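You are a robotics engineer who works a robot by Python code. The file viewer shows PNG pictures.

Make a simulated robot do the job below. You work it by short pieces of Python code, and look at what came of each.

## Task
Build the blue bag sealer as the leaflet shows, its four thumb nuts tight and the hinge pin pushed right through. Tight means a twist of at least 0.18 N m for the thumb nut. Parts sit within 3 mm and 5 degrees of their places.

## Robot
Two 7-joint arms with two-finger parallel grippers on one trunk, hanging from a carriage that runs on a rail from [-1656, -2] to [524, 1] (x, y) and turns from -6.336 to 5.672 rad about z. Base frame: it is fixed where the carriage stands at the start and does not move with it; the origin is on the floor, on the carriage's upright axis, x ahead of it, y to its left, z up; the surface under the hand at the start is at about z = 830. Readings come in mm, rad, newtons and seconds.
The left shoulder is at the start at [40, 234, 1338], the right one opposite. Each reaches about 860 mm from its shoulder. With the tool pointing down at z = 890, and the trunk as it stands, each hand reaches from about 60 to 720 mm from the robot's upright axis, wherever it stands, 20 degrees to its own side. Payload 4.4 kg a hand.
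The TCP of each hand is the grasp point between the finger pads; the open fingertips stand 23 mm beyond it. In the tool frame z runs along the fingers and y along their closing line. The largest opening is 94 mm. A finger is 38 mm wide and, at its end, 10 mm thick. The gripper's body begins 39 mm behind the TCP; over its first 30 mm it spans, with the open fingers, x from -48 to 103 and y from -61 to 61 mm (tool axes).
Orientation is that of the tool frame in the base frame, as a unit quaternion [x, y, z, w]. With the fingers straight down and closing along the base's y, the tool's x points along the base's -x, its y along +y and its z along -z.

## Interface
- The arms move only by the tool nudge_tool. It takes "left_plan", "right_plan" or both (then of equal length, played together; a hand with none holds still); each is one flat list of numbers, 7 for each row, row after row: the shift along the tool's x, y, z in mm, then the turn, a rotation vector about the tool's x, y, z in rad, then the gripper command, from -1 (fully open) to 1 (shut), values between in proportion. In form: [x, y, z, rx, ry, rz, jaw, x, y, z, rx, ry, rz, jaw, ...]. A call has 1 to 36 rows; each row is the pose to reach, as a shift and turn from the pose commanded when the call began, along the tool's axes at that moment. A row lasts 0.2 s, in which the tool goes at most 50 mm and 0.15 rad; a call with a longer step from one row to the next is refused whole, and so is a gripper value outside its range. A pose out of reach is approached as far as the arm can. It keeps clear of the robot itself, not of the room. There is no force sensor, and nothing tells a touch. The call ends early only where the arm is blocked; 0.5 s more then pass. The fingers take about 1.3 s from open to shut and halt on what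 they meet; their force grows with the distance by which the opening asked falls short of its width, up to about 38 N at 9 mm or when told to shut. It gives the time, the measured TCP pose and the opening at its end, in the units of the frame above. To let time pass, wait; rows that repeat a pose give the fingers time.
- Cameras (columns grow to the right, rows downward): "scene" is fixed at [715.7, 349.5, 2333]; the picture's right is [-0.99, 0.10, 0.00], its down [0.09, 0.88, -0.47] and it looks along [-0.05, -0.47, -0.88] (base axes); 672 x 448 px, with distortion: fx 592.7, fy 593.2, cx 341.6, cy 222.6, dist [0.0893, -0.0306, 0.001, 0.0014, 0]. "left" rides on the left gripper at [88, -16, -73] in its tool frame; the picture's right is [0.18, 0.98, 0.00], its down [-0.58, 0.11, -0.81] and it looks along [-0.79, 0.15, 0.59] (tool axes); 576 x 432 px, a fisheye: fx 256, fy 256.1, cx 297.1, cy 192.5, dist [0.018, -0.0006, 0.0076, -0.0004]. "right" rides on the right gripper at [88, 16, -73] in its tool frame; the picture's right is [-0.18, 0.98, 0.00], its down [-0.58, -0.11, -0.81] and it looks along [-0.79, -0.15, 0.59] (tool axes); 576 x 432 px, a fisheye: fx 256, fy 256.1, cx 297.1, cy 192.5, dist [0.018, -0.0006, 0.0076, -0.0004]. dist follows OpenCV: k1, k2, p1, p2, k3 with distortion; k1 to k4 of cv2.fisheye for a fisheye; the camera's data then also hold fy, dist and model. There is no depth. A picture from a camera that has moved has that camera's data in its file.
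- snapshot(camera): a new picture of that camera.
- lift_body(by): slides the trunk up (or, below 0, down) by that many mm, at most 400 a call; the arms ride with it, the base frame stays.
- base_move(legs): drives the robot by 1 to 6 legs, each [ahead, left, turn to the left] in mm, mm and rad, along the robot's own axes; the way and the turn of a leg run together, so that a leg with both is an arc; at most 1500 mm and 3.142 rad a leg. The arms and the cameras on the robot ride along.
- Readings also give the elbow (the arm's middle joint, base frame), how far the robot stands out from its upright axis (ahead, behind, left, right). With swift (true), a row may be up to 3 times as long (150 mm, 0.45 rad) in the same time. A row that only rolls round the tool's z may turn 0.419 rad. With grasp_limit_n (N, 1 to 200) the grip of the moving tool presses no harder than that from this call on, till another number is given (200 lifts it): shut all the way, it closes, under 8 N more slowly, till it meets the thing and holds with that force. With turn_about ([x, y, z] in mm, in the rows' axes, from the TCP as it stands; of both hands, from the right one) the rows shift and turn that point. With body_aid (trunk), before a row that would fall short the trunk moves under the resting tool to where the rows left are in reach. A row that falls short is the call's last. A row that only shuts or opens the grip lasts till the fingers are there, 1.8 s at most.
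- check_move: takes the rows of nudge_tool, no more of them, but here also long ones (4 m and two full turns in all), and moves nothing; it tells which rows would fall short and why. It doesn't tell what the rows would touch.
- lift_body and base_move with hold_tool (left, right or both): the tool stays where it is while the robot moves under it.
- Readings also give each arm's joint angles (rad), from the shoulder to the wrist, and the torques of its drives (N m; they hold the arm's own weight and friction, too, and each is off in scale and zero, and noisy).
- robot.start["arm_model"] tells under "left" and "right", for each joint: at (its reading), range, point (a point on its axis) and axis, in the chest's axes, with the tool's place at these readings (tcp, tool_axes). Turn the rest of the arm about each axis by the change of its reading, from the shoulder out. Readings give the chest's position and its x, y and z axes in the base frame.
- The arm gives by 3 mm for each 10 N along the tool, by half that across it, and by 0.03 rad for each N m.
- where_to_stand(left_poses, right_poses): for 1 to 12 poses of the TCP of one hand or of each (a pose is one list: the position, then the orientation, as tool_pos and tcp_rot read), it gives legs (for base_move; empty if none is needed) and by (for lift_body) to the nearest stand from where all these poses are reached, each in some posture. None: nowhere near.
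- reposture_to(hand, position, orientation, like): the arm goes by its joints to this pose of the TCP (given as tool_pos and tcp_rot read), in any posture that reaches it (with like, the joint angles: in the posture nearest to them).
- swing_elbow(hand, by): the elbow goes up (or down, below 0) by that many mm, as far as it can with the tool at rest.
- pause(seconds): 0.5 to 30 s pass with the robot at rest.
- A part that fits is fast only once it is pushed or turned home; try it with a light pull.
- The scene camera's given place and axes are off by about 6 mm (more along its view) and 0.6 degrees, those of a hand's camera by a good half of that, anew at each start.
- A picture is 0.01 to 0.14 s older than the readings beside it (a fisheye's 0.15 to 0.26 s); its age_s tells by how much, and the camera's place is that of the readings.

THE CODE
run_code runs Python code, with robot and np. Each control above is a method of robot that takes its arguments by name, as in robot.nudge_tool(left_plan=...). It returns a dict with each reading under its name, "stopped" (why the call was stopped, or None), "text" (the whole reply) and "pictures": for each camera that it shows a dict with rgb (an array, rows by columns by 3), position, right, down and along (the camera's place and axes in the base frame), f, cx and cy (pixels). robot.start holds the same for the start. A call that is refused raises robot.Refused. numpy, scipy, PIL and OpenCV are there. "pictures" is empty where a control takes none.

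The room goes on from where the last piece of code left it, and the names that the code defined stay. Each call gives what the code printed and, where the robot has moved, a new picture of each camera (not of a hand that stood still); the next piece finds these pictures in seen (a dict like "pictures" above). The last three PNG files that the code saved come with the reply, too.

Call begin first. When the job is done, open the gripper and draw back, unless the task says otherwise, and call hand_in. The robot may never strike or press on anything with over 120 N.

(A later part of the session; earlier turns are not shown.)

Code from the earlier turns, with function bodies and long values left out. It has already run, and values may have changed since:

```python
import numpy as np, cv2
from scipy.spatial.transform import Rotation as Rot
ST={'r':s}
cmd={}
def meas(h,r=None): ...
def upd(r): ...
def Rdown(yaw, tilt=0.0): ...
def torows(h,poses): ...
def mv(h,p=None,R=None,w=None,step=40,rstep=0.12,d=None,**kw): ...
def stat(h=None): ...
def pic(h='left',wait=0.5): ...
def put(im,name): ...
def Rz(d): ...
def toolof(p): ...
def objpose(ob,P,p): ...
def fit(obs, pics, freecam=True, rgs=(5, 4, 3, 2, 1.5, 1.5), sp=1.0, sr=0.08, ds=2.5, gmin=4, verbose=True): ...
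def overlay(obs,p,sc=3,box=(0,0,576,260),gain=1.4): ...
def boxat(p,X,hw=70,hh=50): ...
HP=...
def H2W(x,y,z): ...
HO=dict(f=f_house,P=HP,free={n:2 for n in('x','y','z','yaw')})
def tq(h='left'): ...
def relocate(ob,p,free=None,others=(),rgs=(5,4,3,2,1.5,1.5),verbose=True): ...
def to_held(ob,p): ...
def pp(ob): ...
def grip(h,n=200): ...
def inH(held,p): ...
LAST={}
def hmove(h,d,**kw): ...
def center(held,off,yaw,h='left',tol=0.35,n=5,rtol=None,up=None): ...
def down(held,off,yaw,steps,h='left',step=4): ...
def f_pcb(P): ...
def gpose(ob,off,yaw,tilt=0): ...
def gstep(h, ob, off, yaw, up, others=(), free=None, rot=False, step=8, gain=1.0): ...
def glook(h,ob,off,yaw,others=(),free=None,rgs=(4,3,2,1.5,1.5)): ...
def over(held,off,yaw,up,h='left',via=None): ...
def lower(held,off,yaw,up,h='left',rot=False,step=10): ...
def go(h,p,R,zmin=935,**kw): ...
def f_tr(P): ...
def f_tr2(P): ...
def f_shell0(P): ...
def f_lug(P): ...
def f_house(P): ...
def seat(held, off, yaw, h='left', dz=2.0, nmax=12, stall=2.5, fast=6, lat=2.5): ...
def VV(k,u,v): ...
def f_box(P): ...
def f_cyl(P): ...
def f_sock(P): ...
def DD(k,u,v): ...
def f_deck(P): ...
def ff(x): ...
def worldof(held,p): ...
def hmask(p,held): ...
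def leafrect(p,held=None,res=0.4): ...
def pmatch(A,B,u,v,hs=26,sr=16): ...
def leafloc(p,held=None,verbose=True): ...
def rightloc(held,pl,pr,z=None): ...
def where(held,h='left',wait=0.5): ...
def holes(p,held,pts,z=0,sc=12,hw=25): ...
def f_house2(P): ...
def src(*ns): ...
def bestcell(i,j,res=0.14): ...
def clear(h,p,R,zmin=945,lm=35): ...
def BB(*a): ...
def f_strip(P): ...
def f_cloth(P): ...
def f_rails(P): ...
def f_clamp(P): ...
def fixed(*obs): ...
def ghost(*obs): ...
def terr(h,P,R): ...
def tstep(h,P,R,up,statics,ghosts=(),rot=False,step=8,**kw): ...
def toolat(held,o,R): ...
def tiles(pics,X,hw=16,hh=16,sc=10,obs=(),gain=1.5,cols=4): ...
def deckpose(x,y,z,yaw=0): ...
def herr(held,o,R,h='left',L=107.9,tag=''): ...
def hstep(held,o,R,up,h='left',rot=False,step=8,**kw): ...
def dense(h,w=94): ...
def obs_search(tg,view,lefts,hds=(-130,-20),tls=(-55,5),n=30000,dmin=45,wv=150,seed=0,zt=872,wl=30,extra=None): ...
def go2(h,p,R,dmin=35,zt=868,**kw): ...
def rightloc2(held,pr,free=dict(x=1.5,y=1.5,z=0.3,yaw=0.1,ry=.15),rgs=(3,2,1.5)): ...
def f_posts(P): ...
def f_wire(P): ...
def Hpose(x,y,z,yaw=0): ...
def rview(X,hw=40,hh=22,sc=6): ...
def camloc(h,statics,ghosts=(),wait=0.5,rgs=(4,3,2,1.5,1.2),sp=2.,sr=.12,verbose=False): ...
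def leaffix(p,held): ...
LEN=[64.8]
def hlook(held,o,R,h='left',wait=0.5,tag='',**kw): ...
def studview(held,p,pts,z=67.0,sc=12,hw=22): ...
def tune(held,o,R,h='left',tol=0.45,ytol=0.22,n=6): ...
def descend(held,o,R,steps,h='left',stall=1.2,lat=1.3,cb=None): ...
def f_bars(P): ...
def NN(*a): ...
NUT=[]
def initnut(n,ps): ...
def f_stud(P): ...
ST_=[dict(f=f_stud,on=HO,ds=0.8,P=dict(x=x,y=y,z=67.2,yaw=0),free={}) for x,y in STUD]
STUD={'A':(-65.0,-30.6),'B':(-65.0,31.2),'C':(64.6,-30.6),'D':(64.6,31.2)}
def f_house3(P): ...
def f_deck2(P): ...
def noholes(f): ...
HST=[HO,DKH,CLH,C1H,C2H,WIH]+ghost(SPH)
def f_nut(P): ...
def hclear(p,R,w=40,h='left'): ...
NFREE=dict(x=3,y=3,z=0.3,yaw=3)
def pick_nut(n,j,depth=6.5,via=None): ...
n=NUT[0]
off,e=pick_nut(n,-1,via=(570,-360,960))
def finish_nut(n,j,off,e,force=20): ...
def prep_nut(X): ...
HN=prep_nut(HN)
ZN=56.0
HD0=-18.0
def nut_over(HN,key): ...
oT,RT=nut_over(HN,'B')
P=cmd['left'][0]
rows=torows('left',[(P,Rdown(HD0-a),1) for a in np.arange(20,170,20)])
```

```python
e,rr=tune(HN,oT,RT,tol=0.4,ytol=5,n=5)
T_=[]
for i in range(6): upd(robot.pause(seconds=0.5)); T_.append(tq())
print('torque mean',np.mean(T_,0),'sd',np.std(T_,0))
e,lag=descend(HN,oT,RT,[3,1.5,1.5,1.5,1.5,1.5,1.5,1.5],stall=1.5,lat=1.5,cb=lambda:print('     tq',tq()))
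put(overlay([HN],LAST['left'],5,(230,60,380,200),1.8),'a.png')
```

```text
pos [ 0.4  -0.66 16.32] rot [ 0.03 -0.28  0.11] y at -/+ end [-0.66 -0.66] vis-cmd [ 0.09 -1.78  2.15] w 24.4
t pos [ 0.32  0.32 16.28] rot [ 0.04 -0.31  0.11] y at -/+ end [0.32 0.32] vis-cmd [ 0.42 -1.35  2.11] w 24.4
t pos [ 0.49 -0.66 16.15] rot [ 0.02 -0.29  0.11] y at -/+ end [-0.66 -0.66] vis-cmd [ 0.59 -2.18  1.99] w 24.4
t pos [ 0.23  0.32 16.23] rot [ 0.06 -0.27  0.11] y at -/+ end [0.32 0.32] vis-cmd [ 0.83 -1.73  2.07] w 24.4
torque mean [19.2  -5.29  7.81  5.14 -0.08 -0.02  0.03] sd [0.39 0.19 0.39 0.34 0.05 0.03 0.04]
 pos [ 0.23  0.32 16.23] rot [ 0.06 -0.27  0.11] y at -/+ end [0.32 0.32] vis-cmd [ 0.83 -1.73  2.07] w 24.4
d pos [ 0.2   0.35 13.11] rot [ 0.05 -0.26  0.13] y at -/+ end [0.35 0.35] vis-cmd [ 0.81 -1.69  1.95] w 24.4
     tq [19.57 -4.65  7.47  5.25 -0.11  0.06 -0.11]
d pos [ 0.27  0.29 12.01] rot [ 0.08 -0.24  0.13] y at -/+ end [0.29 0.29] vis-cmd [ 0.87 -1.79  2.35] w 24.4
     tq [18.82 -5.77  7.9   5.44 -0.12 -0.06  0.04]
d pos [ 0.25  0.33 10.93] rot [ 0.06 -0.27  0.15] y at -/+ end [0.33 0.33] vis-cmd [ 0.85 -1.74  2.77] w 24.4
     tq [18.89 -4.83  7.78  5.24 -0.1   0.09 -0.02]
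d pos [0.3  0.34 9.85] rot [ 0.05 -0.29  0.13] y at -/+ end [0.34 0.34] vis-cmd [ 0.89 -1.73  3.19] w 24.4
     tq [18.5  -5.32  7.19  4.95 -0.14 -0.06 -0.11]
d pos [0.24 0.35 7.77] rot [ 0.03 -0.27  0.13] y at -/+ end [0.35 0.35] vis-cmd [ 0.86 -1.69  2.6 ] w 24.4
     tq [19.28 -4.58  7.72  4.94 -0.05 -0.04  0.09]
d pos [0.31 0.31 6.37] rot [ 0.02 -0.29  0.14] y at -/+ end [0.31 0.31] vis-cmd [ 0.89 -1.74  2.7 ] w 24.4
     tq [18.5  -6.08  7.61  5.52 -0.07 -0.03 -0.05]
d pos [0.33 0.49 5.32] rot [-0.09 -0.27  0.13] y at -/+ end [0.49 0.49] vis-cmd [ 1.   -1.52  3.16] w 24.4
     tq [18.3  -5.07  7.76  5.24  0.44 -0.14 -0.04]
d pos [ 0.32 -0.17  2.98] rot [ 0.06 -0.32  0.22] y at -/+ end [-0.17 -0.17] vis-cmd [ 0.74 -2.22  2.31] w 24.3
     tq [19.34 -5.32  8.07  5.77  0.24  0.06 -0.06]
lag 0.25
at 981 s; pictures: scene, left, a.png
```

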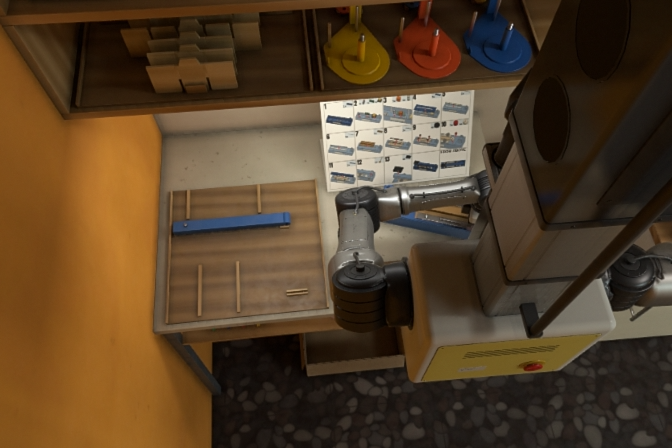

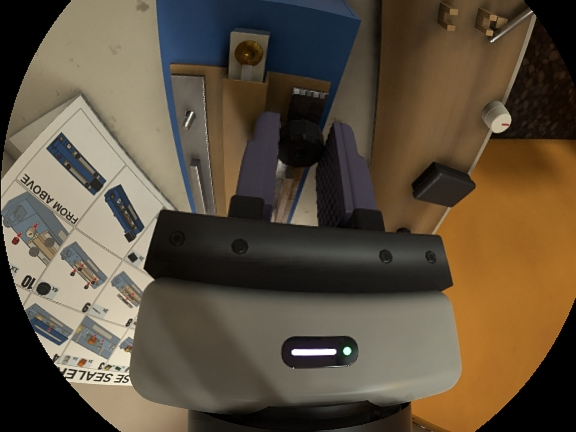

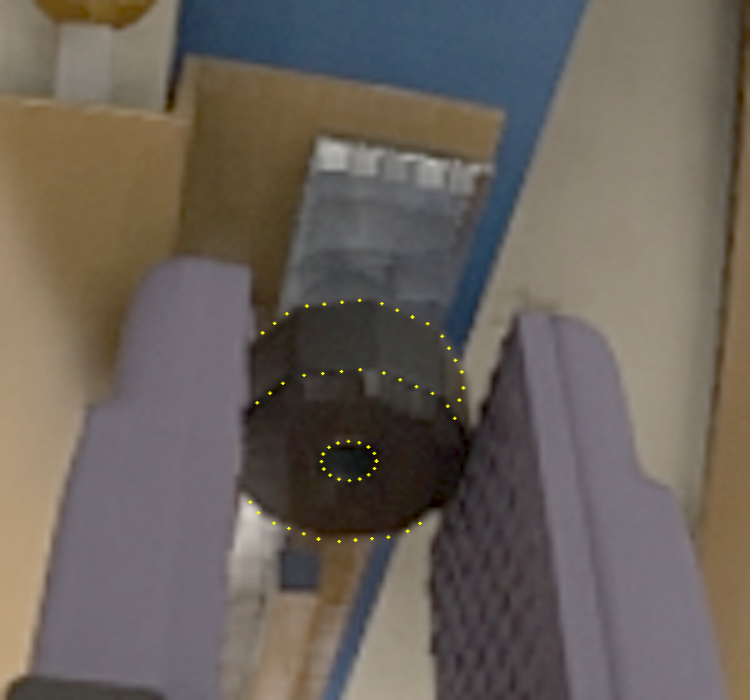

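```python
e,lag=descend(HN,oT,RT,[0.8,0.8,0.8,0.8,0.8],stall=1.3,lat=1.5,cb=lambda:print('     tq',tq()))
X=dict(HN,P=dict(HN['P'])); relocate(X,LAST['left'],dict(x=1,y=1,z=1,yaw=2),rgs=(2,1.5))
```

```text
pos [ 0.32 -0.17  2.98] rot [ 0.06 -0.32  0.22] y at -/+ end [-0.17 -0.17] vis-cmd [ 0.74 -2.22  2.31] w 24.3
d pos [ 0.3  -0.19  3.01] rot [ 0.07 -0.28  0.19] y at -/+ end [-0.19 -0.19] vis-cmd [ 0.73 -2.25  3.14] w 24.3
     tq [18.36 -4.29  7.96  5.24 -0.05 -0.03  0.07]
d pos [ 0.28 -0.2   3.01] rot [ 0.07 -0.28  0.18] y at -/+ end [-0.2 -0.2] vis-cmd [ 0.71 -2.24  3.95] w 24.3
     tq [17.99 -4.3   7.13  4.42 -0.23  0.1  -0.09]
lag 1.63
fit n=69 med=0.27 x=-0.40(0.37) y=-0.16(0.13) z=-34.32(0.43) yaw=180.60(1.43)
at 982 s; pictures: scene
```

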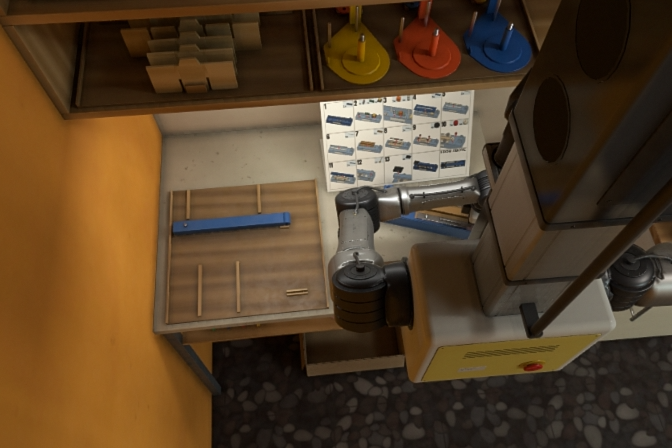

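```python
def heading(R): return np.degrees(np.arctan2(-R[1,0],-R[0,0]))
def wrap(a): return (a+180)%360-180
def t7(n=3,h='left'):
    v=[]
    for i in range(n): upd(robot.pause(seconds=0.5)); v.append(tq(h)[6])
    return float(np.mean(v))
def nutstate(HN,o,n=2):
    t=t7(n); p=camloc('left',HST,[HN],wait=0); a,Ra=objpose(HN,HN['P'],p); e=Rz(HP['yaw']).T@(a-o); tt,Rt=toolof(p); pm,Rm=meas('left')
    lagm=wrap(heading(Rm)-heading(cmd['left'][1])); lagv=wrap(heading(Rt)-heading(cmd['left'][1]))
    print('hd %.1f q7 %.2f t7 %.2f lag(meas) %.2f lag(vis) %.2f'%(heading(cmd['left'][1]),ST['r']['left_joint angles'][6],t,lagm,lagv),'e',e,'vis-cmd',tt-cmd['left'][0],'m-c',pm-cmd['left'][0],'w',ST['r']['left_width'])
    return t,lagm,e
def turn(deg,dz=0,rstep=0.14):
    r=mv('left',cmd['left'][0]+[0,0,dz],Rz(-deg)@cmd['left'][1],rstep=rstep); return r
mv('left',d=[0,0,0.5]); nutstate(HN,oT)
for i in range(4):
    r=turn(18 if i<2 else 36); t,lg,e=nutstate(HN,oT)
    if r['stopped'] or abs(t)>0.3: break
```

```text
hd -18.2 q7 2.81 t7 0.05 lag(meas) -0.13 lag(vis) 0.35 e [ 0.32 -0.19  3.  ] vis-cmd [ 0.75 -2.26  3.43] m-c [ 1.18 -2.16  2.68] w 24.3
hd -36.2 q7 2.52 t7 -0.03 lag(meas) -0.08 lag(vis) 0.11 e [ 0.45 -0.24  2.41] vis-cmd [ 1.12 -2.27  2.85] m-c [ 1.08 -2.26  2.58] w 24.3
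hd -54.2 q7 2.24 t7 -0.09 lag(meas) -0.09 lag(vis) 0.18 e [ 0.45 -0.37  2.12] vis-cmd [ 1.2  -2.42  2.55] m-c [ 1.08 -2.36  2.58] w 24.3
hd -90.2 q7 1.66 t7 -0.08 lag(meas) -0.15 lag(vis) -0.04 e [ 0.4  -0.15  2.48] vis-cmd [ 1.48 -2.33  2.91] m-c [ 0.98 -2.56  2.38] w 24.2
hd -126.2 q7 1.06 t7 -0.10 lag(meas) -0.24 lag(vis) -0.11 e [ 0.3  -0.13  2.36] vis-cmd [ 1.45 -2.31  2.79] m-c [ 0.68 -2.36  2.28] w 24.2
at 992 s; pictures: scene, left
```

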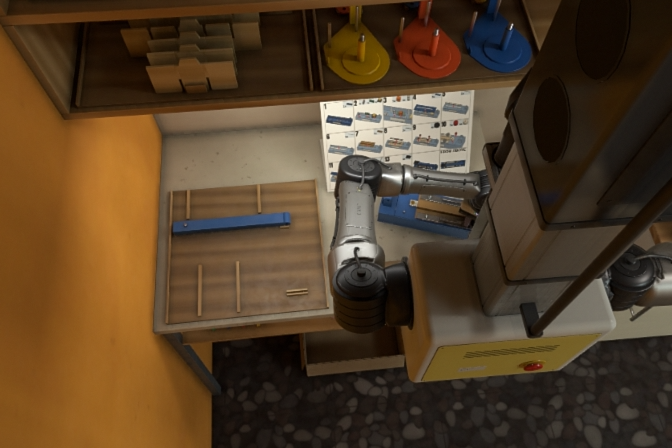

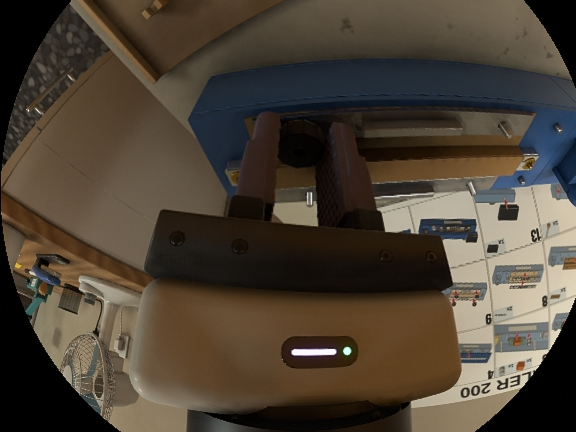

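```python
for i in range(6):
    r=turn(36,-0.13); t,lg,e=nutstate(HN,oT)
    if r['stopped'] or abs(t)>0.28 or ST['r']['left_joint angles'][6]<-2.3: break
stat('left')
```

```text
hd -162.2 q7 0.46 t7 -0.01 lag(meas) -0.22 lag(vis) -0.05 e [ 0.36 -0.11  2.12] vis-cmd [ 1.53 -2.58  2.68] m-c [ 1.18 -1.46  1.81] w 24.1
hd 161.8 q7 -0.15 t7 0.07 lag(meas) -0.02 lag(vis) 0.27 e [0.24 0.36 2.47] vis-cmd [ 1.27 -2.45  3.16] m-c [ 1.08 -1.26  1.84] w 24.1
hd 125.8 q7 -0.77 t7 0.02 lag(meas) -0.24 lag(vis) 0.04 e [0.18 0.36 1.99] vis-cmd [ 0.93 -2.47  2.81] m-c [ 1.18 -1.06  1.87] w 23.9
hd 89.8 q7 -1.38 t7 0.00 lag(meas) -0.48 lag(vis) -0.17 e [0.23 0.19 1.38] vis-cmd [ 0.6  -2.31  2.33] m-c [ 1.28 -0.96  1.8 ] w 23.9
hd 53.8 q7 -2.00 t7 0.03 lag(meas) -0.34 lag(vis) -0.11 e [ 0.44 -0.14  1.54] vis-cmd [ 0.69 -2.57  2.63] m-c [ 1.18 -0.16  2.53] w 23.5
hd 17.8 q7 -2.61 t7 -0.01 lag(meas) -0.22 lag(vis) 0.06 e [ 0.43 -0.07  1.06] vis-cmd [ 0.77 -2.25  2.28] m-c [ 1.28 -0.06  2.56] w 23.1
left p [ 269.6 -367.6  924.9] dp [ 1.28 -0.06  2.56] drot(deg,base) [ 0.31  0.25 -0.22] w 23.1 q [1.44, -0.12, -2.06, 1.6, 1.4, -1.12, -2.61] elb [556.9, -404.0, 1237.4]
at 1007 s; pictures: scene, left
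```

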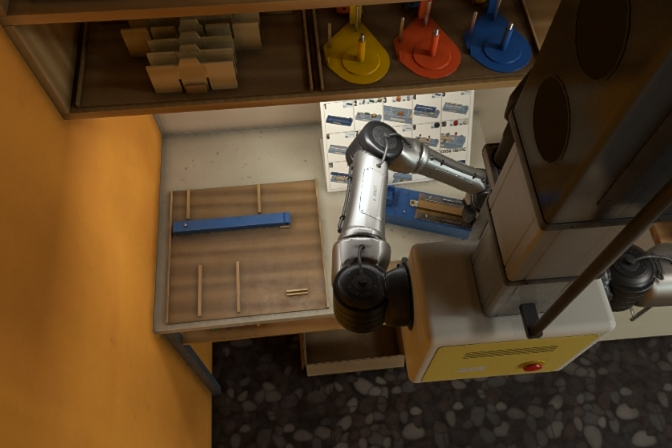

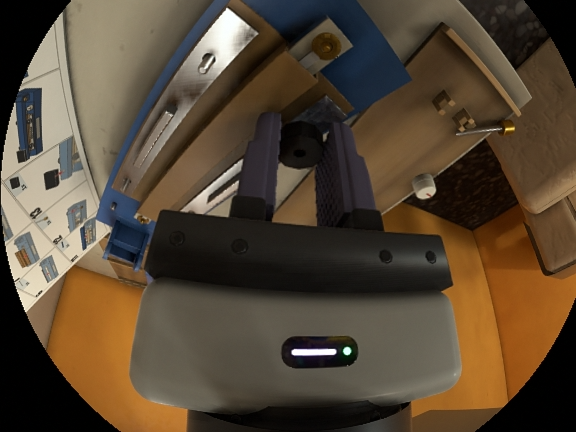

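```python
def nutobj(key,z,yaw): return dict(f=f_nut,on=HO,ds=1.2,P={**NUT[0]['P'],'x':STUD[key][0],'y':STUD[key][1],'z':z,'yaw':yaw,'rx':0,'ry':0},free={})
X=dict(HN,P=dict(HN['P'])); relocate(X,LAST['left'],dict(x=1,y=1,z=1,yaw=6),rgs=(3,2,1.5))
NB=worldof(X,LAST['left']); NB['P'].update(rx=0,ry=0); print(pp(NB))
mv('left',d=[0,0,0.8]); mv('left',w=36); upd(robot.pause(seconds=0.5)); mv('left',d=[0,0,6],step=4)
PS=[pic('left')]
for k in range(3):
    r=turn(-108,rstep=0.3); assert not r['stopped']; PS.append(pic('left'))
stat('left')
NB['free']=dict(x=1,y=1,z=1,yaw=5,rx=1,ry=1)
PS2=fit(fixed(*HST)+[NB],PS,rgs=(4,3,2,1.5,1.5),sp=2,sr=.15)
put(np.hstack([overlay([NB],p,5,boxat(p,H2W(*STUD['B'],65),40,40),1.8) for p in PS2]),'a.png')
```

```text
fit n=66 med=0.24 x=-0.87(0.38) y=0.05(0.14) z=-33.76(0.42) yaw=187.58(2.08)
{'x': -63.89, 'y': 31.69, 'z': 56.95, 'yaw': 44.0, 'rx': 0.0, 'ry': 0.0}
left p [ 269.  -368.7  929.1] dp [ 0.68 -1.16 -0.04] drot(deg,base) [ 0.07  0.18 -0.02] w 36.4 q [0.95, -0.0, -1.52, 1.62, 0.95, -1.65, 2.84] elb [595.8, -346.8, 1084.3]
fit n=2872 med=0.26 x=-64.53(0.09) y=31.21(0.08) z=57.84(0.06) yaw=45.42(0.77) rx=-0.22(0.28) ry=0.62(0.27)
at 1017 s; pictures: scene, left, a.png
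```

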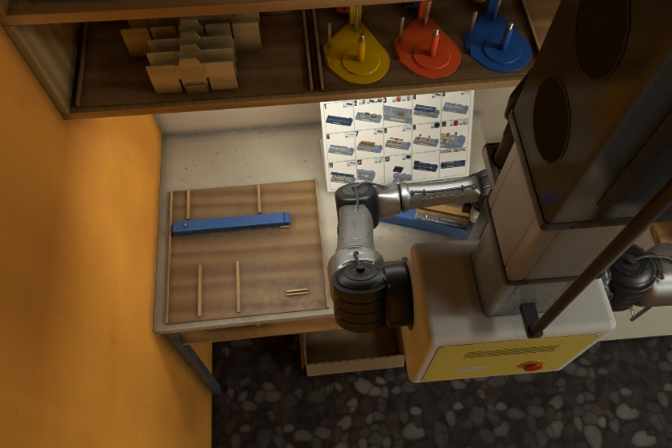

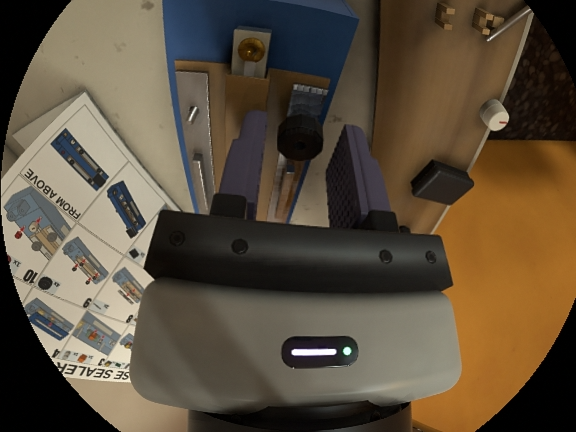

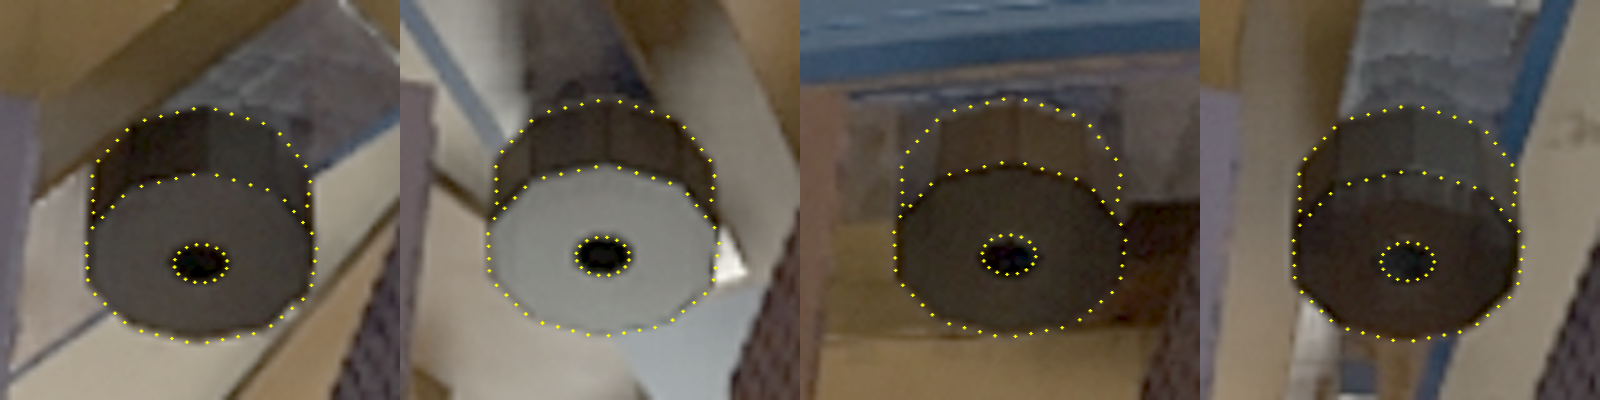

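```python
def regrip(N,force=22,tipmin=67.6,depth=5.8,hmax=-20):
    o,R=objpose(N,N['P'],None); wy=HP['yaw']+N['P']['yaw']; hd=wy-36*np.ceil((wy-hmax)/36)
    ztip=max(N['P']['z']+15.8-depth,tipmin); P=H2W(N['P']['x'],N['P']['y'],ztip+24); Rg=Rdown(hd)
    dh=wrap(hd-heading(cmd['left'][1])); turn(-dh,rstep=0.3)
    camloc('left',HST+[N]); e=terr('left',P,Rg)
    for i in range(5):
        if np.hypot(e[0],e[1])<0.55 and abs(e[2])<0.5: break
        t,Rt=toolof(LAST['left']); mv('left',cmd['left'][0]+(P-t)*np.array([.75,.75,0.9]),step=3); camloc('left',HST+[N]); e=terr('left',P,Rg)
    grip('left',force); p=camloc('left',HST+[N],wait=0)
    W={**{k:v for k,v in N.items() if k!='on'},'P':{**N['P'],'x':o[0],'y':o[1],'z':o[2],'yaw':wy,'rx':0,'ry':0}}
    Hh=prep_nut(to_held(W,p)); print(pp(Hh)); return Hh
def stroke(HN,o,step=12,tmax=0.2,qmin=-2.6,every=6,pitch=1.3):
    tot=0; i=0; log=[]
    while ST['r']['left_joint angles'][6]-np.radians(step)>qmin:
        r=turn(step,-pitch*step/360); tot+=step; i+=1
        t=tq()[6]; lg=wrap(heading(meas('left')[1])-heading(cmd['left'][1])); log.append((tot,round(t,2),round(lg,2)))
        if r['stopped']: print(log); return tot,'stopped'
        if abs(t)>tmax:
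            t2=t7(3); log.append(('chk',round(t2,2)))
            if abs(t2)>tmax: print(log); nutstate(HN,o); return tot,'torque'
        if i%every==0: nutstate(HN,o,1)
    print(log); return tot,'end'
NB['free']={}; NB['P'].update(rx=0,ry=0); oT=H2W(NB['P']['x'],NB['P']['y'],ZN)
HN=regrip(NB); nutstate(HN,oT); print(stroke(HN,oT))
```

```text
tool err (x,y,up) [0.57 0.18 5.89] rot [-0.21  0.31  0.14] vis-meas [-0.02 -1.67  0.15] meas-cmd [ 0.58 -0.26  2.36]
tool err (x,y,up) [0.5  0.33 0.84] rot [-0.25  0.33  0.21] vis-meas [ 0.22 -1.13  1.6 ] meas-cmd [-0.12 -0.75  1.16]
tool err (x,y,up) [-0.34 -0.36 -0.22] rot [-0.26  0.35  0.22] vis-meas [ 0.3  -1.14  0.94] meas-cmd [ 0.45 -0.76  1.51]
width 24.2
{'x': 0.32, 'y': -0.19, 'z': -33.78, 'yaw': 179.73, 'rx': 0.0, 'ry': 0.0}
hd -45.1 q7 2.41 t7 -0.04 lag(meas) 0.07 lag(vis) 0.26 e [0.05 0.05 1.86] vis-cmd [ 0.62 -2.08  2.47] m-c [ 0.25 -0.86  1.51] w 24.2
hd -117.1 q7 1.22 t7 -0.08 lag(meas) -0.22 lag(vis) 0.00 e [ 0.16 -0.07  1.88] vis-cmd [ 0.61 -2.26  2.75] m-c [ 0.25 -0.46  1.57] w 24.3
hd 170.9 q7 0.00 t7 -0.16 lag(meas) -0.30 lag(vis) 0.00 e [-0.89 -0.42  0.83] vis-cmd [-0.31 -2.3   1.96] m-c [-0.65 -1.86  2.33] w 24.3
hd 98.9 q7 -1.23 t7 -0.07 lag(meas) -0.30 lag(vis) -0.06 e [-0.65 -0.05  0.76] vis-cmd [-0.16 -1.96  2.15] m-c [-0.15 -1.36  1.59] w 24.2
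hd 26.9 q7 -2.45 t7 0.04 lag(meas) -0.30 lag(vis) 0.00 e [-0.2   0.06  0.93] vis-cmd [ 0.36 -1.9   2.58] m-c [ 0.25 -1.76  3.05] w 24.3
[(12, np.float64(-0.06), np.float64(-0.13)), (24, np.float64(-0.04), np.float64(-0.12)), (36, np.float64(-0.06), np.float64(-0.14)), (48, np.float64(-0.12), np.float64(-0.3)), (60, np.float64(-0.05), np.float64(-0.01)), (72, np.float64(-0.07), np.float64(-0.13)), (84, np.float64(0.0), np.float64(-0.07)), (96, np.float64(-0.1), np.float64(0.0)), (108, np.float64(-0.05), np.float64(-0.08)), (120, np.float64(-0.12), np.float64(-0.08)), (132, np.float64(-0.11), np.float64(-0.03)), (144, np.float64(0.01), np.float64(-0.18)), (156, np.float64(-0.07), np.float64(0.01)), (168, np.float64(-0.03), np.float64(-0.14)), (180, np.float64(-0.01), np.float64(-0.18)), (192, np.float64(-0.11), np.float64(0.23)), (204, np.float64(0.04), np.float64(-0.12)), (216, np.float64(-0.04), np.float64(-0.3)), (228, np.float64(-0.1), np.float64(-0.14)), (240, np.float64(0.02), np.float64(-0.01)), (252, np.float64(-0.14), np.float64(-0.23)), (264, np.float64(-0.09), np.float64(0.18)), (276, np.float64(-0.03), np.float64(-0.11)), (288, np.float64(0.04), np.float64(-0.3))]
(288, 'end')
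at 1043 s; pictures: scene, left
```

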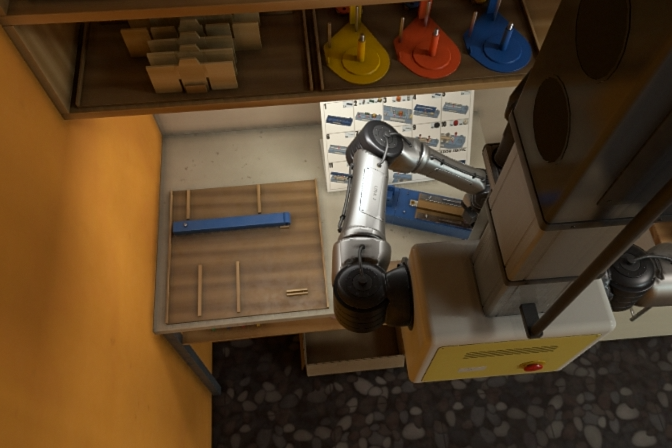

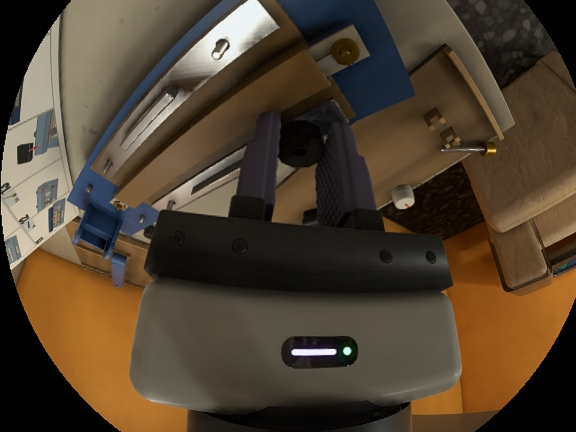

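```python
def release_measure(HN,key,img='a.png'):
    X=dict(HN,P=dict(HN['P'])); p=camloc('left',HST,[HN],wait=0); relocate(X,p,dict(x=1,y=1,z=.5,yaw=8),rgs=(3,2,1.5),verbose=False); print('in hand',pp(X))
    N=worldof(X,p); N['P'].update(rx=0,ry=0,x=STUD[key][0],y=STUD[key][1])
    mv('left',w=36); upd(robot.pause(seconds=0.5)); mv('left',d=[0,0,5],step=4)
    PS=[pic('left')]; back=np.degrees(2.45-ST['r']['left_joint angles'][6])
    nb=3 if back>150 else 2 if back>40 else 1
    for k in range(nb):
        r=turn(-back/nb,rstep=0.3); assert not r['stopped']; PS.append(pic('left'))
    N['free']=dict(x=1,y=1,z=1,yaw=6)
    PS2=fit(fixed(*HST)+[N],PS,rgs=(4,3,2,1.5,1.5),sp=2,sr=.15); N['free']={}
    put(np.hstack([overlay([N],p,4,boxat(p,H2W(*STUD[key],65),40,40),1.8) for p in PS2]),img); return N
def stroke(HN,o,step=12,tmax=0.2,qmin=-2.6,every=6,pitch=1.3):
    tot=0; i=0; log=[]
    while ST['r']['left_joint angles'][6]-np.radians(step)>qmin:
        r=turn(step,-pitch*step/360); tot+=step; i+=1
        t=tq()[6]; lg=wrap(heading(meas('left')[1])-heading(cmd['left'][1])); log.append('%d:%.2f/%.1f'%(tot,t,lg))
        if r['stopped']: print(' '.join(log)); return tot,'stopped'
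        if abs(t)>tmax:
            t2=t7(3); log.append('chk%.2f'%t2)
            if abs(t2)>tmax: print(' '.join(log)); nutstate(HN,o); return tot,'torque'
        if i%every==0: nutstate(HN,o,1)
    print(' '.join(log)); return tot,'end'
STUD['B']=(-64.6,31.2)
NB=release_measure(HN,'B')
HN=regrip(NB,tipmin=66.8); nutstate(HN,oT); print(stroke(HN,oT,step=8,every=9))
```

```text
in hand {'x': -0.41, 'y': -0.13, 'z': -34.08, 'yaw': 177.74, 'rx': 0.0, 'ry': 0.0}
fit n=2965 med=0.26 x=-64.50(0.06) y=31.33(0.04) z=57.26(0.06) yaw=42.05(0.75)
tool err (x,y,up) [-0.38 -0.76  4.68] rot [-0.19  0.48  0.03] vis-meas [-0.41 -0.43  1.06] meas-cmd [ 1.55 -1.16  1.75]
tool err (x,y,up) [-0.43 -0.56  0.79] rot [-0.18  0.48  0.02] vis-meas [-0.12 -1.3  -0.23] meas-cmd [ 1.76 -0.3   3.36]
tool err (x,y,up) [0.32 0.11 0.74] rot [-0.18  0.5  -0.  ] vis-meas [-0.33 -0.58  0.93] meas-cmd [ 1.49 -0.86  2.87]
tool err (x,y,up) [ 0.33  0.12 -0.39] rot [-0.22  0.51 -0.  ] vis-meas [-0.93 -0.68 -0.2 ] meas-cmd [ 1.86 -0.64  3.54]
width 23.5
{'x': -0.4, 'y': -0.32, 'z': -33.44, 'yaw': 180.13, 'rx': 0.0, 'ry': 0.0}
hd -48.5 q7 2.36 t7 0.03 lag(meas) -0.46 lag(vis) -0.12 e [0.03 0.16 1.37] vis-cmd [ 1.1  -1.24  3.27] m-c [ 1.96 -0.54  3.54] w 23.4
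hd -120.5 q7 1.18 t7 -0.05 lag(meas) -0.30 lag(vis) -0.04 e [ 0.31 -0.3   1.48] vis-cmd [ 1.71 -1.56  3.63] m-c [ 1.86 -0.94  3.7 ] w 23.2
hd 167.5 q7 -0.05 t7 -0.11 lag(meas) -0.16 lag(vis) 0.11 e [-0.24 -0.08  1.46] vis-cmd [ 1.69 -2.    3.87] m-c [ 1.66 -0.94  3.76] w 22.9
hd 95.5 q7 -1.28 t7 -0.06 lag(meas) -0.18 lag(vis) 0.07 e [-0.89  0.33  0.2 ] vis-cmd [ 0.62 -1.61  2.87] m-c [ 1.66 -0.64  3.92] w 22.9
hd 23.5 q7 -2.51 t7 -0.05 lag(meas) -0.10 lag(vis) 0.12 e [0.15 0.55 0.49] vis-cmd [ 0.89 -1.69  3.42] m-c [ 1.56 -1.34  2.98] w 22.9
8:-0.11/-0.1 16:0.03/-0.2 24:-0.09/-0.1 32:-0.02/-0.3 40:-0.01/-0.2 48:-0.02/-0.2 56:-0.07/-0.1 64:-0.10/-0.3 72:-0.05/-0.2 80:-0.04/-0.2 88:-0.02/-0.2 96:-0.13/-0.3 104:-0.10/-0.2 112:-0.10/-0.2 120:-0.06/-0.1 128:-0.07/-0.2 136:-0.09/-0.3 144:0.01/-0.2 152:-0.06/-0.1 160:-0.04/-0.0 168:-0.11/-0.1 176:-0.10/-0.5 184:0.03/-0.2 192:-0.02/0.1 200:0.09/-0.1 208:-0.06/-0.3 216:0.00/-0.2 224:0.04/-0.4 232:-0.06/-0.3 240:0.10/-0.2 248:-0.06/-0.2 256:-0.05/-0.4 264:0.00/-0.2 272:-0.02/-0.3 280:-0.05/-0.3 288:-0.08/0.0
(288, 'end')
at 1083 s; pictures: scene, left, a.png
```

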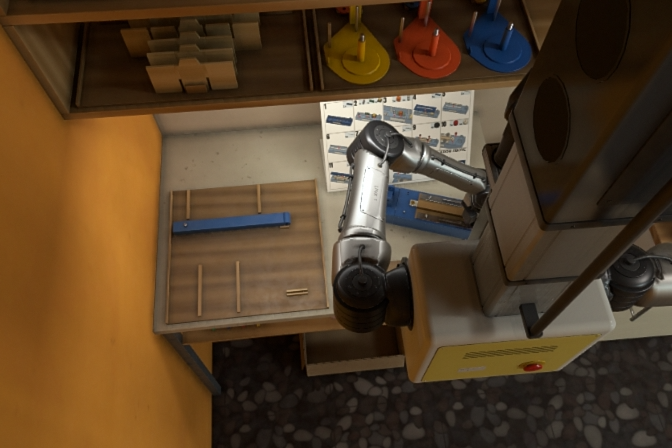

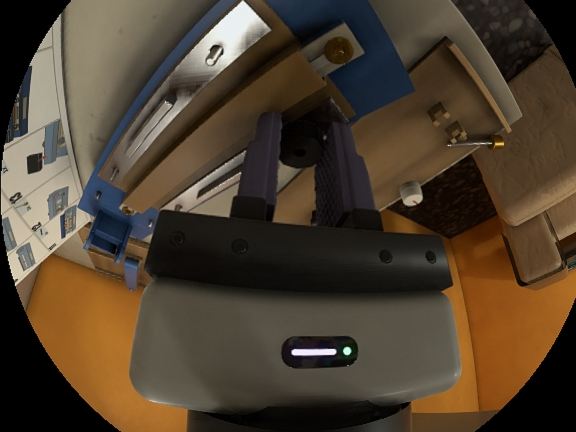

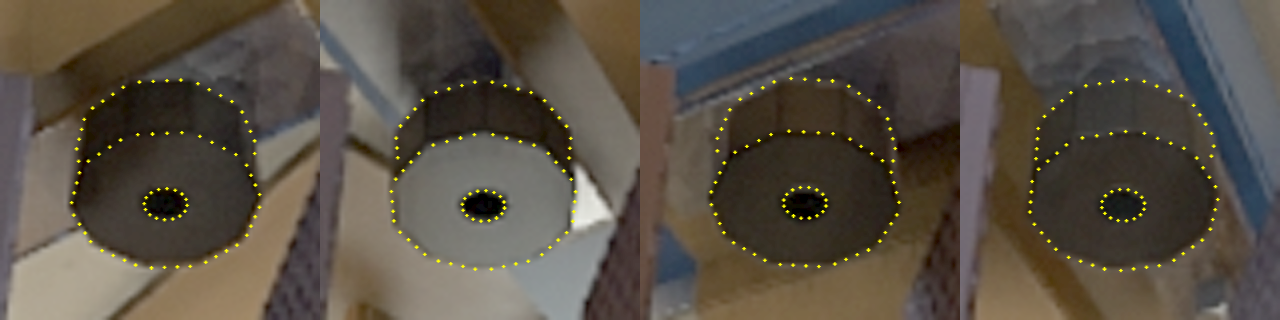

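```python
NB=release_measure(HN,'B')
HN=regrip(NB,tipmin=66.9); nutstate(HN,oT); print(stroke(HN,oT,step=8,every=9,pitch=0.8))
```

```text
in hand {'x': -0.57, 'y': -0.14, 'z': -33.86, 'yaw': 180.65, 'rx': 0.0, 'ry': 0.0}
fit n=2862 med=0.25 x=-64.54(0.05) y=31.30(0.04) z=56.63(0.06) yaw=45.55(0.76)
tool err (x,y,up) [0.46 0.69 4.78] rot [-0.37  0.54 -0.24] vis-meas [-0.39 -0.02  0.  ] meas-cmd [ 0.76 -1.64  4.18]
tool err (x,y,up) [-1.21 -0.34  0.27] rot [-0.39  0.48 -0.29] vis-meas [-0.07  0.33  1.29] meas-cmd [ 1.75 -2.56  2.68]
tool err (x,y,up) [ 0.19 -0.56  0.2 ] rot [-0.42  0.48 -0.3 ] vis-meas [-0.11 -0.42  0.82] meas-cmd [ 1.77 -1.12  3.33]
tool err (x,y,up) [ 0.21 -0.53  0.29] rot [-0.39  0.46 -0.28] vis-meas [-0.15 -0.43  0.81] meas-cmd [ 1.97 -0.72  3.61]
tool err (x,y,up) [ 0.31  0.88 -0.71] rot [-0.38  0.5  -0.3 ] vis-meas [-0.12  0.34  1.31] meas-cmd [ 1.04 -2.03  2.37]
tool err (x,y,up) [ 0.13 -0.54  0.27] rot [-0.39  0.51 -0.29] vis-meas [ 1.02 -1.79  0.99] meas-cmd [0.41 0.67 3.03]
width 24.6
{'x': -0.01, 'y': -0.28, 'z': -34.52, 'yaw': 179.9, 'rx': 0.0, 'ry': 0.0}
hd -45.0 q7 2.43 t7 -0.09 lag(meas) -0.06 lag(vis) 0.10 e [0.01 0.11 0.61] vis-cmd [ 1.04 -1.46  3.98] m-c [0.01 0.47 3.13] w 24.6
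hd -117.0 q7 1.24 t7 -0.04 lag(meas) -0.20 lag(vis) -0.02 e [0.14 0.   0.58] vis-cmd [ 1.52 -1.57  4.11] m-c [-0.49 -0.93  4.49] w 24.6
hd 171.0 q7 0.02 t7 -0.04 lag(meas) -0.20 lag(vis) 0.21 e [-0.69 -0.52 -0.15] vis-cmd [ 0.96 -2.09  3.53] m-c [-0.39 -0.73  4.55] w 24.6
hd 99.0 q7 -1.22 t7 -0.16 lag(meas) -0.27 lag(vis) 0.09 e [-0.05 -0.27  0.88] vis-cmd [ 0.9  -2.39  4.73] m-c [-0.59 -0.53  4.61] w 24.6
hd 27.0 q7 -2.44 t7 -0.16 lag(meas) -0.21 lag(vis) 0.31 e [-0.59 -0.31  1.19] vis-cmd [ 0.4  -2.19  5.2 ] m-c [ 0.61 -1.33  3.77] w 23.1
8:-0.04/-0.4 16:0.08/-0.2 24:-0.12/0.2 32:-0.10/-0.3 40:0.02/-0.1 48:-0.04/-0.3 56:-0.08/-0.2 64:0.05/0.0 72:0.08/-0.2 80:-0.08/-0.3 88:-0.08/-0.3 96:0.01/-0.1 104:0.02/-0.2 112:-0.05/-0.2 120:0.04/-0.1 128:-0.09/-0.3 136:-0.19/-0.2 144:-0.07/-0.1 152:-0.05/-0.0 160:-0.08/0.0 168:-0.11/-0.0 176:-0.14/0.0 184:-0.18/-0.1 192:-0.17/0.2 200:-0.25/0.1 chk-0.09 208:-0.10/0.4 216:-0.03/-0.1 224:-0.10/0.1 232:-0.09/0.2 240:0.03/-0.3 248:-0.08/-0.0 256:-0.35/0.0 chk-0.09 264:-0.08/0.2 272:-0.24/0.4 chk-0.15 280:-0.18/0.2 288:-0.16/0.0 296:-0.21/0.4 chk-0.11
(296, 'end')
at 1132 s; pictures: scene, left, a.png
```

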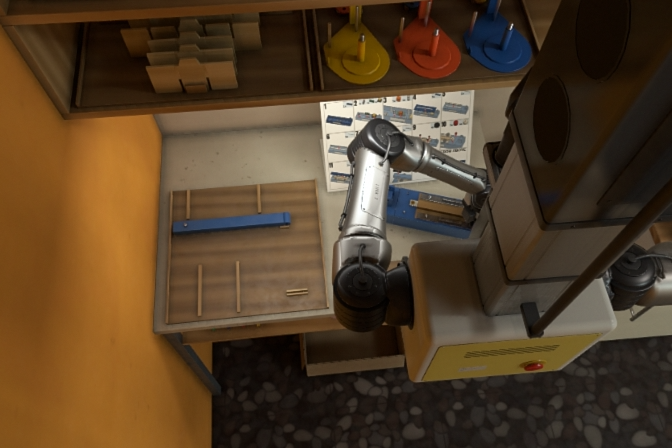

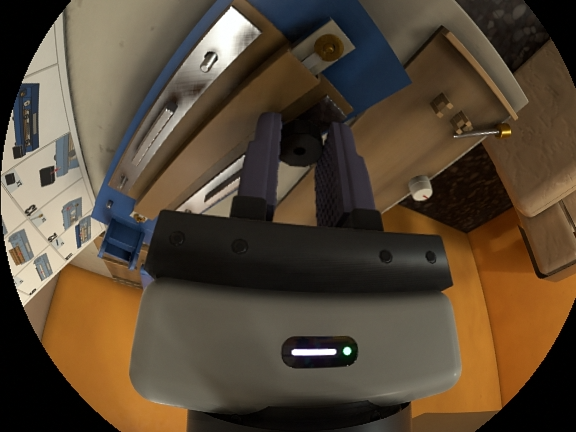

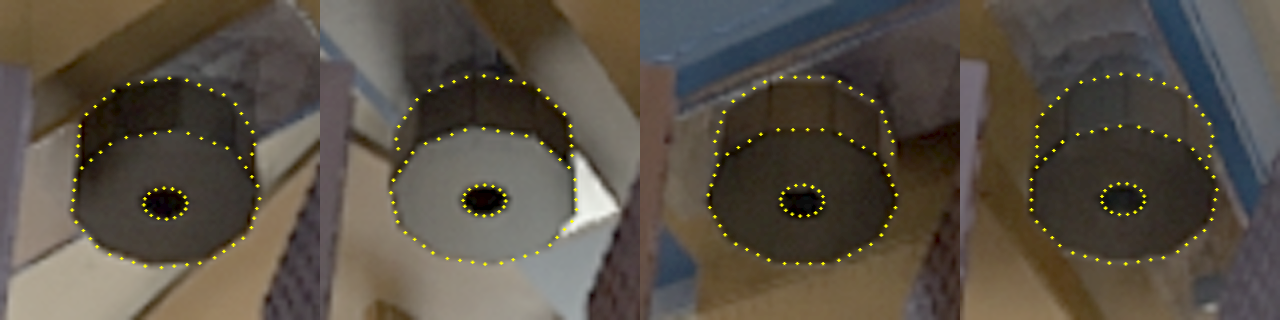

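```python
NB=release_measure(HN,'B'); print(pp(NB)); stat('left')
print('t7 free',[round(t7(4),3) for i in range(2)])
turn(8); print('after cw',tq()[6],round(t7(4),3)); turn(-8); print('after ccw',tq()[6],round(t7(4),3))
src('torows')
```

```text
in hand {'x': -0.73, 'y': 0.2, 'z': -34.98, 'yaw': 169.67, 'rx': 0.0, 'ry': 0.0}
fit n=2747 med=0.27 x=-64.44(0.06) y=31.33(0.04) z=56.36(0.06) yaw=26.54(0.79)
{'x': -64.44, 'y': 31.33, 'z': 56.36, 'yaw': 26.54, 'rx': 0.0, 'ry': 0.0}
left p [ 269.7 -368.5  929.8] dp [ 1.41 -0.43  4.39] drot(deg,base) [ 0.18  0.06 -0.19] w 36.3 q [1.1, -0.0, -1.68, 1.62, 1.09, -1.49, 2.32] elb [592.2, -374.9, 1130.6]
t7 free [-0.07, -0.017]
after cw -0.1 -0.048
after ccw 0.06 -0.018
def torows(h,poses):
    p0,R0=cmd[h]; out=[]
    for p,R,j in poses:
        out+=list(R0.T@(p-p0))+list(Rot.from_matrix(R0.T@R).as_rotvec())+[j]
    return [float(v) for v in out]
at 1150 s; pictures: scene, left, a.png
```

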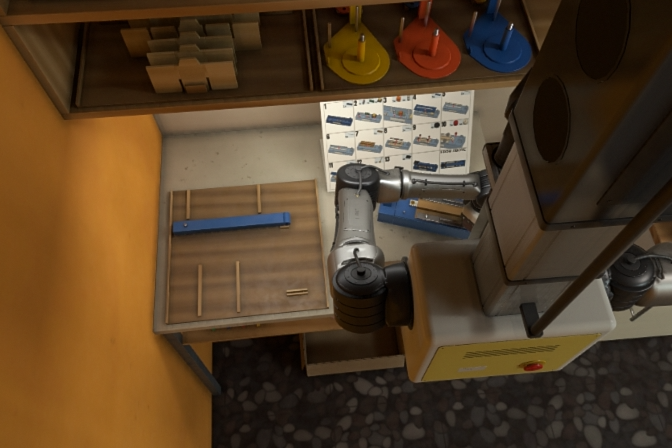

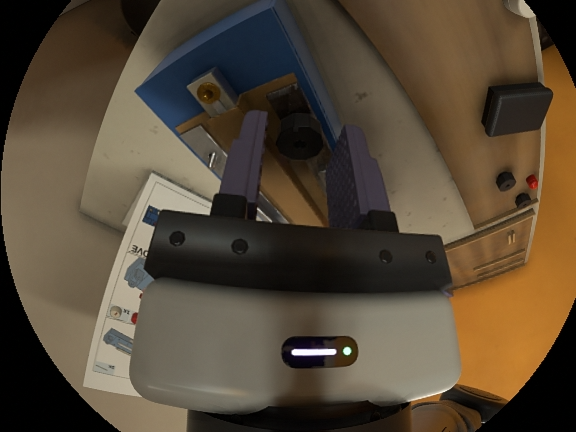

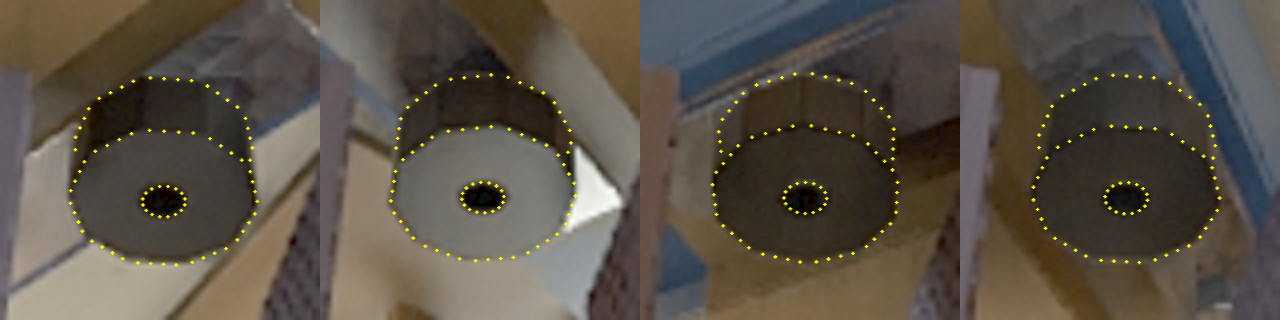

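```python
def level(h='left'):
    t,Rt=toolof(LAST[h]); R=Rdown(heading(Rt)); rr=Rot.from_matrix(R@Rt.T).as_rotvec()
    if np.degrees(np.linalg.norm(rr))>0.3: mv(h,R=Rot.from_rotvec(rr*0.8).as_matrix()@cmd[h][1])
def tighten(HN,o,step=4,n=12,tstop=0.42):
    out=[]
    for i in range(n):
        r=turn(step,0,rstep=0.07); t0=tq()[6]; lg0=wrap(heading(meas('left')[1])-heading(cmd['left'][1])); t1=t7(2)
        p=camloc('left',HST,[HN],wait=0); X=dict(HN,P=dict(HN['P'])); relocate(X,p,dict(x=1,y=.5,z=.3,yaw=6),rgs=(3,2,1.5),verbose=False); HN['P'].update(X['P'])
        tt,Rt=toolof(p); W=worldof(HN,p)
        print('%3d t0 %.2f t1 %.2f lag %.2f/%.2f vis %.2f inhand yaw %.1f nut yaw %.1f x %.1f z %.1f w %.1f'%((i+1)*step,t0,t1,lg0,wrap(heading(meas('left')[1])-heading(cmd['left'][1])),wrap(heading(Rt)-heading(cmd['left'][1])),X['P']['yaw'],W['P']['yaw'],X['P']['x'],X['P']['z'],ST['r']['left_width']),'vis-meas',tt-meas('left')[0])
        out.append((t0,t1))
        if r['stopped'] or (abs(t1)>tstop): break
    return np.array(out)
camloc('left',HST+[NB],wait=0); level()
HN=regrip(NB,force=200,tipmin=66.0,depth=6.2); nutstate(HN,oT)
res=tighten(HN,oT,n=10)
```

```text
tool err (x,y,up) [0.4  0.26 6.08] rot [ 0.32 -0.3   0.33] vis-meas [ 0.35 -1.21  0.9 ] meas-cmd [ 0.41 -0.43  3.69]
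tool err (x,y,up) [0.3  0.32 0.91] rot [ 0.28 -0.24  0.22] vis-meas [-0.49 -1.31  0.43] meas-cmd [ 0.95 -0.46  4.46]
tool err (x,y,up) [ 0.26  0.32 -0.05] rot [ 0.32 -0.22  0.19] vis-meas [-1.16 -0.82  1.37] meas-cmd [ 1.34 -1.07  3.38]
width 22.9
{'x': -0.26, 'y': -0.13, 'z': -33.54, 'yaw': 179.69, 'rx': 0.0, 'ry': 0.0}
hd -28.0 q7 2.71 t7 -0.05 lag(meas) -0.15 lag(vis) 0.34 e [0.08 0.09 0.18] vis-cmd [ 0.14 -1.91  4.51] m-c [ 1.34 -1.07  3.38] w 23.0
  4 t0 -0.24 t1 -0.15 lag -0.18/-0.29 vis 0.14 inhand yaw 179.7 nut yaw -13.7 x -0.1 z -33.6 w 23.0 vis-meas [-1.11 -0.93  0.79]
  8 t0 -0.18 t1 -0.12 lag 0.34/-0.02 vis 0.44 inhand yaw 180.0 nut yaw -17.0 x -0.2 z -33.7 w 23.0 vis-meas [-0.   -0.91  0.68]
 12 t0 -0.18 t1 -0.06 lag 0.46/0.10 vis 0.58 inhand yaw 180.9 nut yaw -20.0 x -0.3 z -33.8 w 23.0 vis-meas [ 0.15 -1.06  0.49]
 16 t0 -0.31 t1 -0.10 lag 0.29/-0.07 vis 0.34 inhand yaw 178.7 nut yaw -26.4 x -0.4 z -33.9 w 23.0 vis-meas [ 0.12 -0.98  0.58]
 20 t0 -0.24 t1 -0.16 lag 0.33/-0.18 vis 0.18 inhand yaw 178.6 nut yaw -30.7 x -0.5 z -34.0 w 23.0 vis-meas [ 0.18 -0.93  0.77]
 24 t0 -0.14 t1 -0.09 lag 0.18/0.13 vis 0.43 inhand yaw 179.4 nut yaw -33.6 x -0.5 z -34.1 w 23.0 vis-meas [ 0.2  -0.91  0.83]
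 28 t0 -0.26 t1 -0.14 lag 0.70/0.18 vis 0.53 inhand yaw 177.5 nut yaw -39.4 x -0.7 z -34.1 w 23.0 vis-meas [ 0.29 -1.09  0.37]
 32 t0 -0.24 t1 -0.12 lag 0.64/0.33 vis 0.74 inhand yaw 179.0 nut yaw -41.7 x -0.8 z -34.1 w 23.0 vis-meas [ 0.13 -0.94  0.53]
 36 t0 -0.27 t1 -0.16 lag 0.38/-0.03 vis 0.37 inhand yaw 180.2 nut yaw -44.8 x -0.7 z -34.0 w 23.0 vis-meas [ 0.29 -0.9   0.44]
 40 t0 -0.23 t1 -0.15 lag 0.25/-0.10 vis 0.26 inhand yaw 179.9 nut yaw -49.3 x -0.6 z -33.9 w 23.0 vis-meas [ 0.26 -0.83  0.32]
at 1173 s; pictures: scene, left
```

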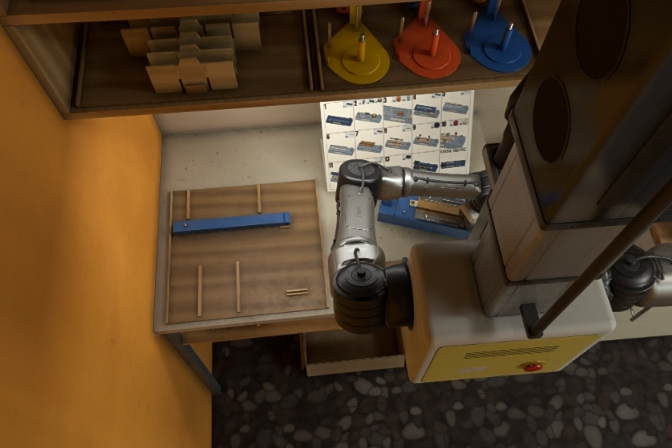

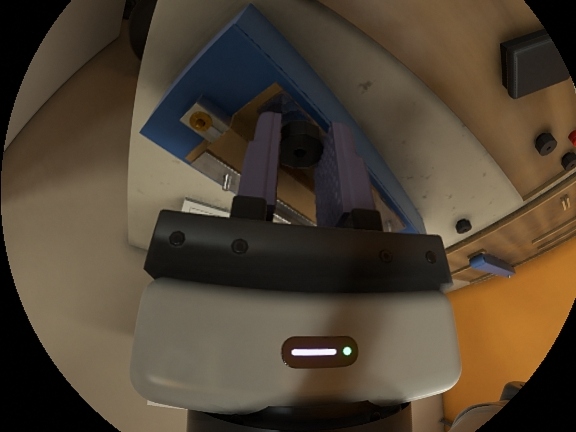

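```python
def nutcrop(p,g=2.6): return overlay([],p,7,(265,110,335,178),g)
ims=[nutcrop(LAST['left'])]; 
for i in range(3):
    turn(6,0,rstep=0.07); t0=tq()[6]; p=pic('left'); print(t0,tq()[6]); ims.append(nutcrop(p))
put(np.vstack([np.hstack(ims[:2]),np.hstack(ims[2:])]),'a.png')
```

```text
-0.26 -0.27
-0.38 -0.14
-0.25 -0.2
at 1177 s; pictures: scene, left, a.png
```

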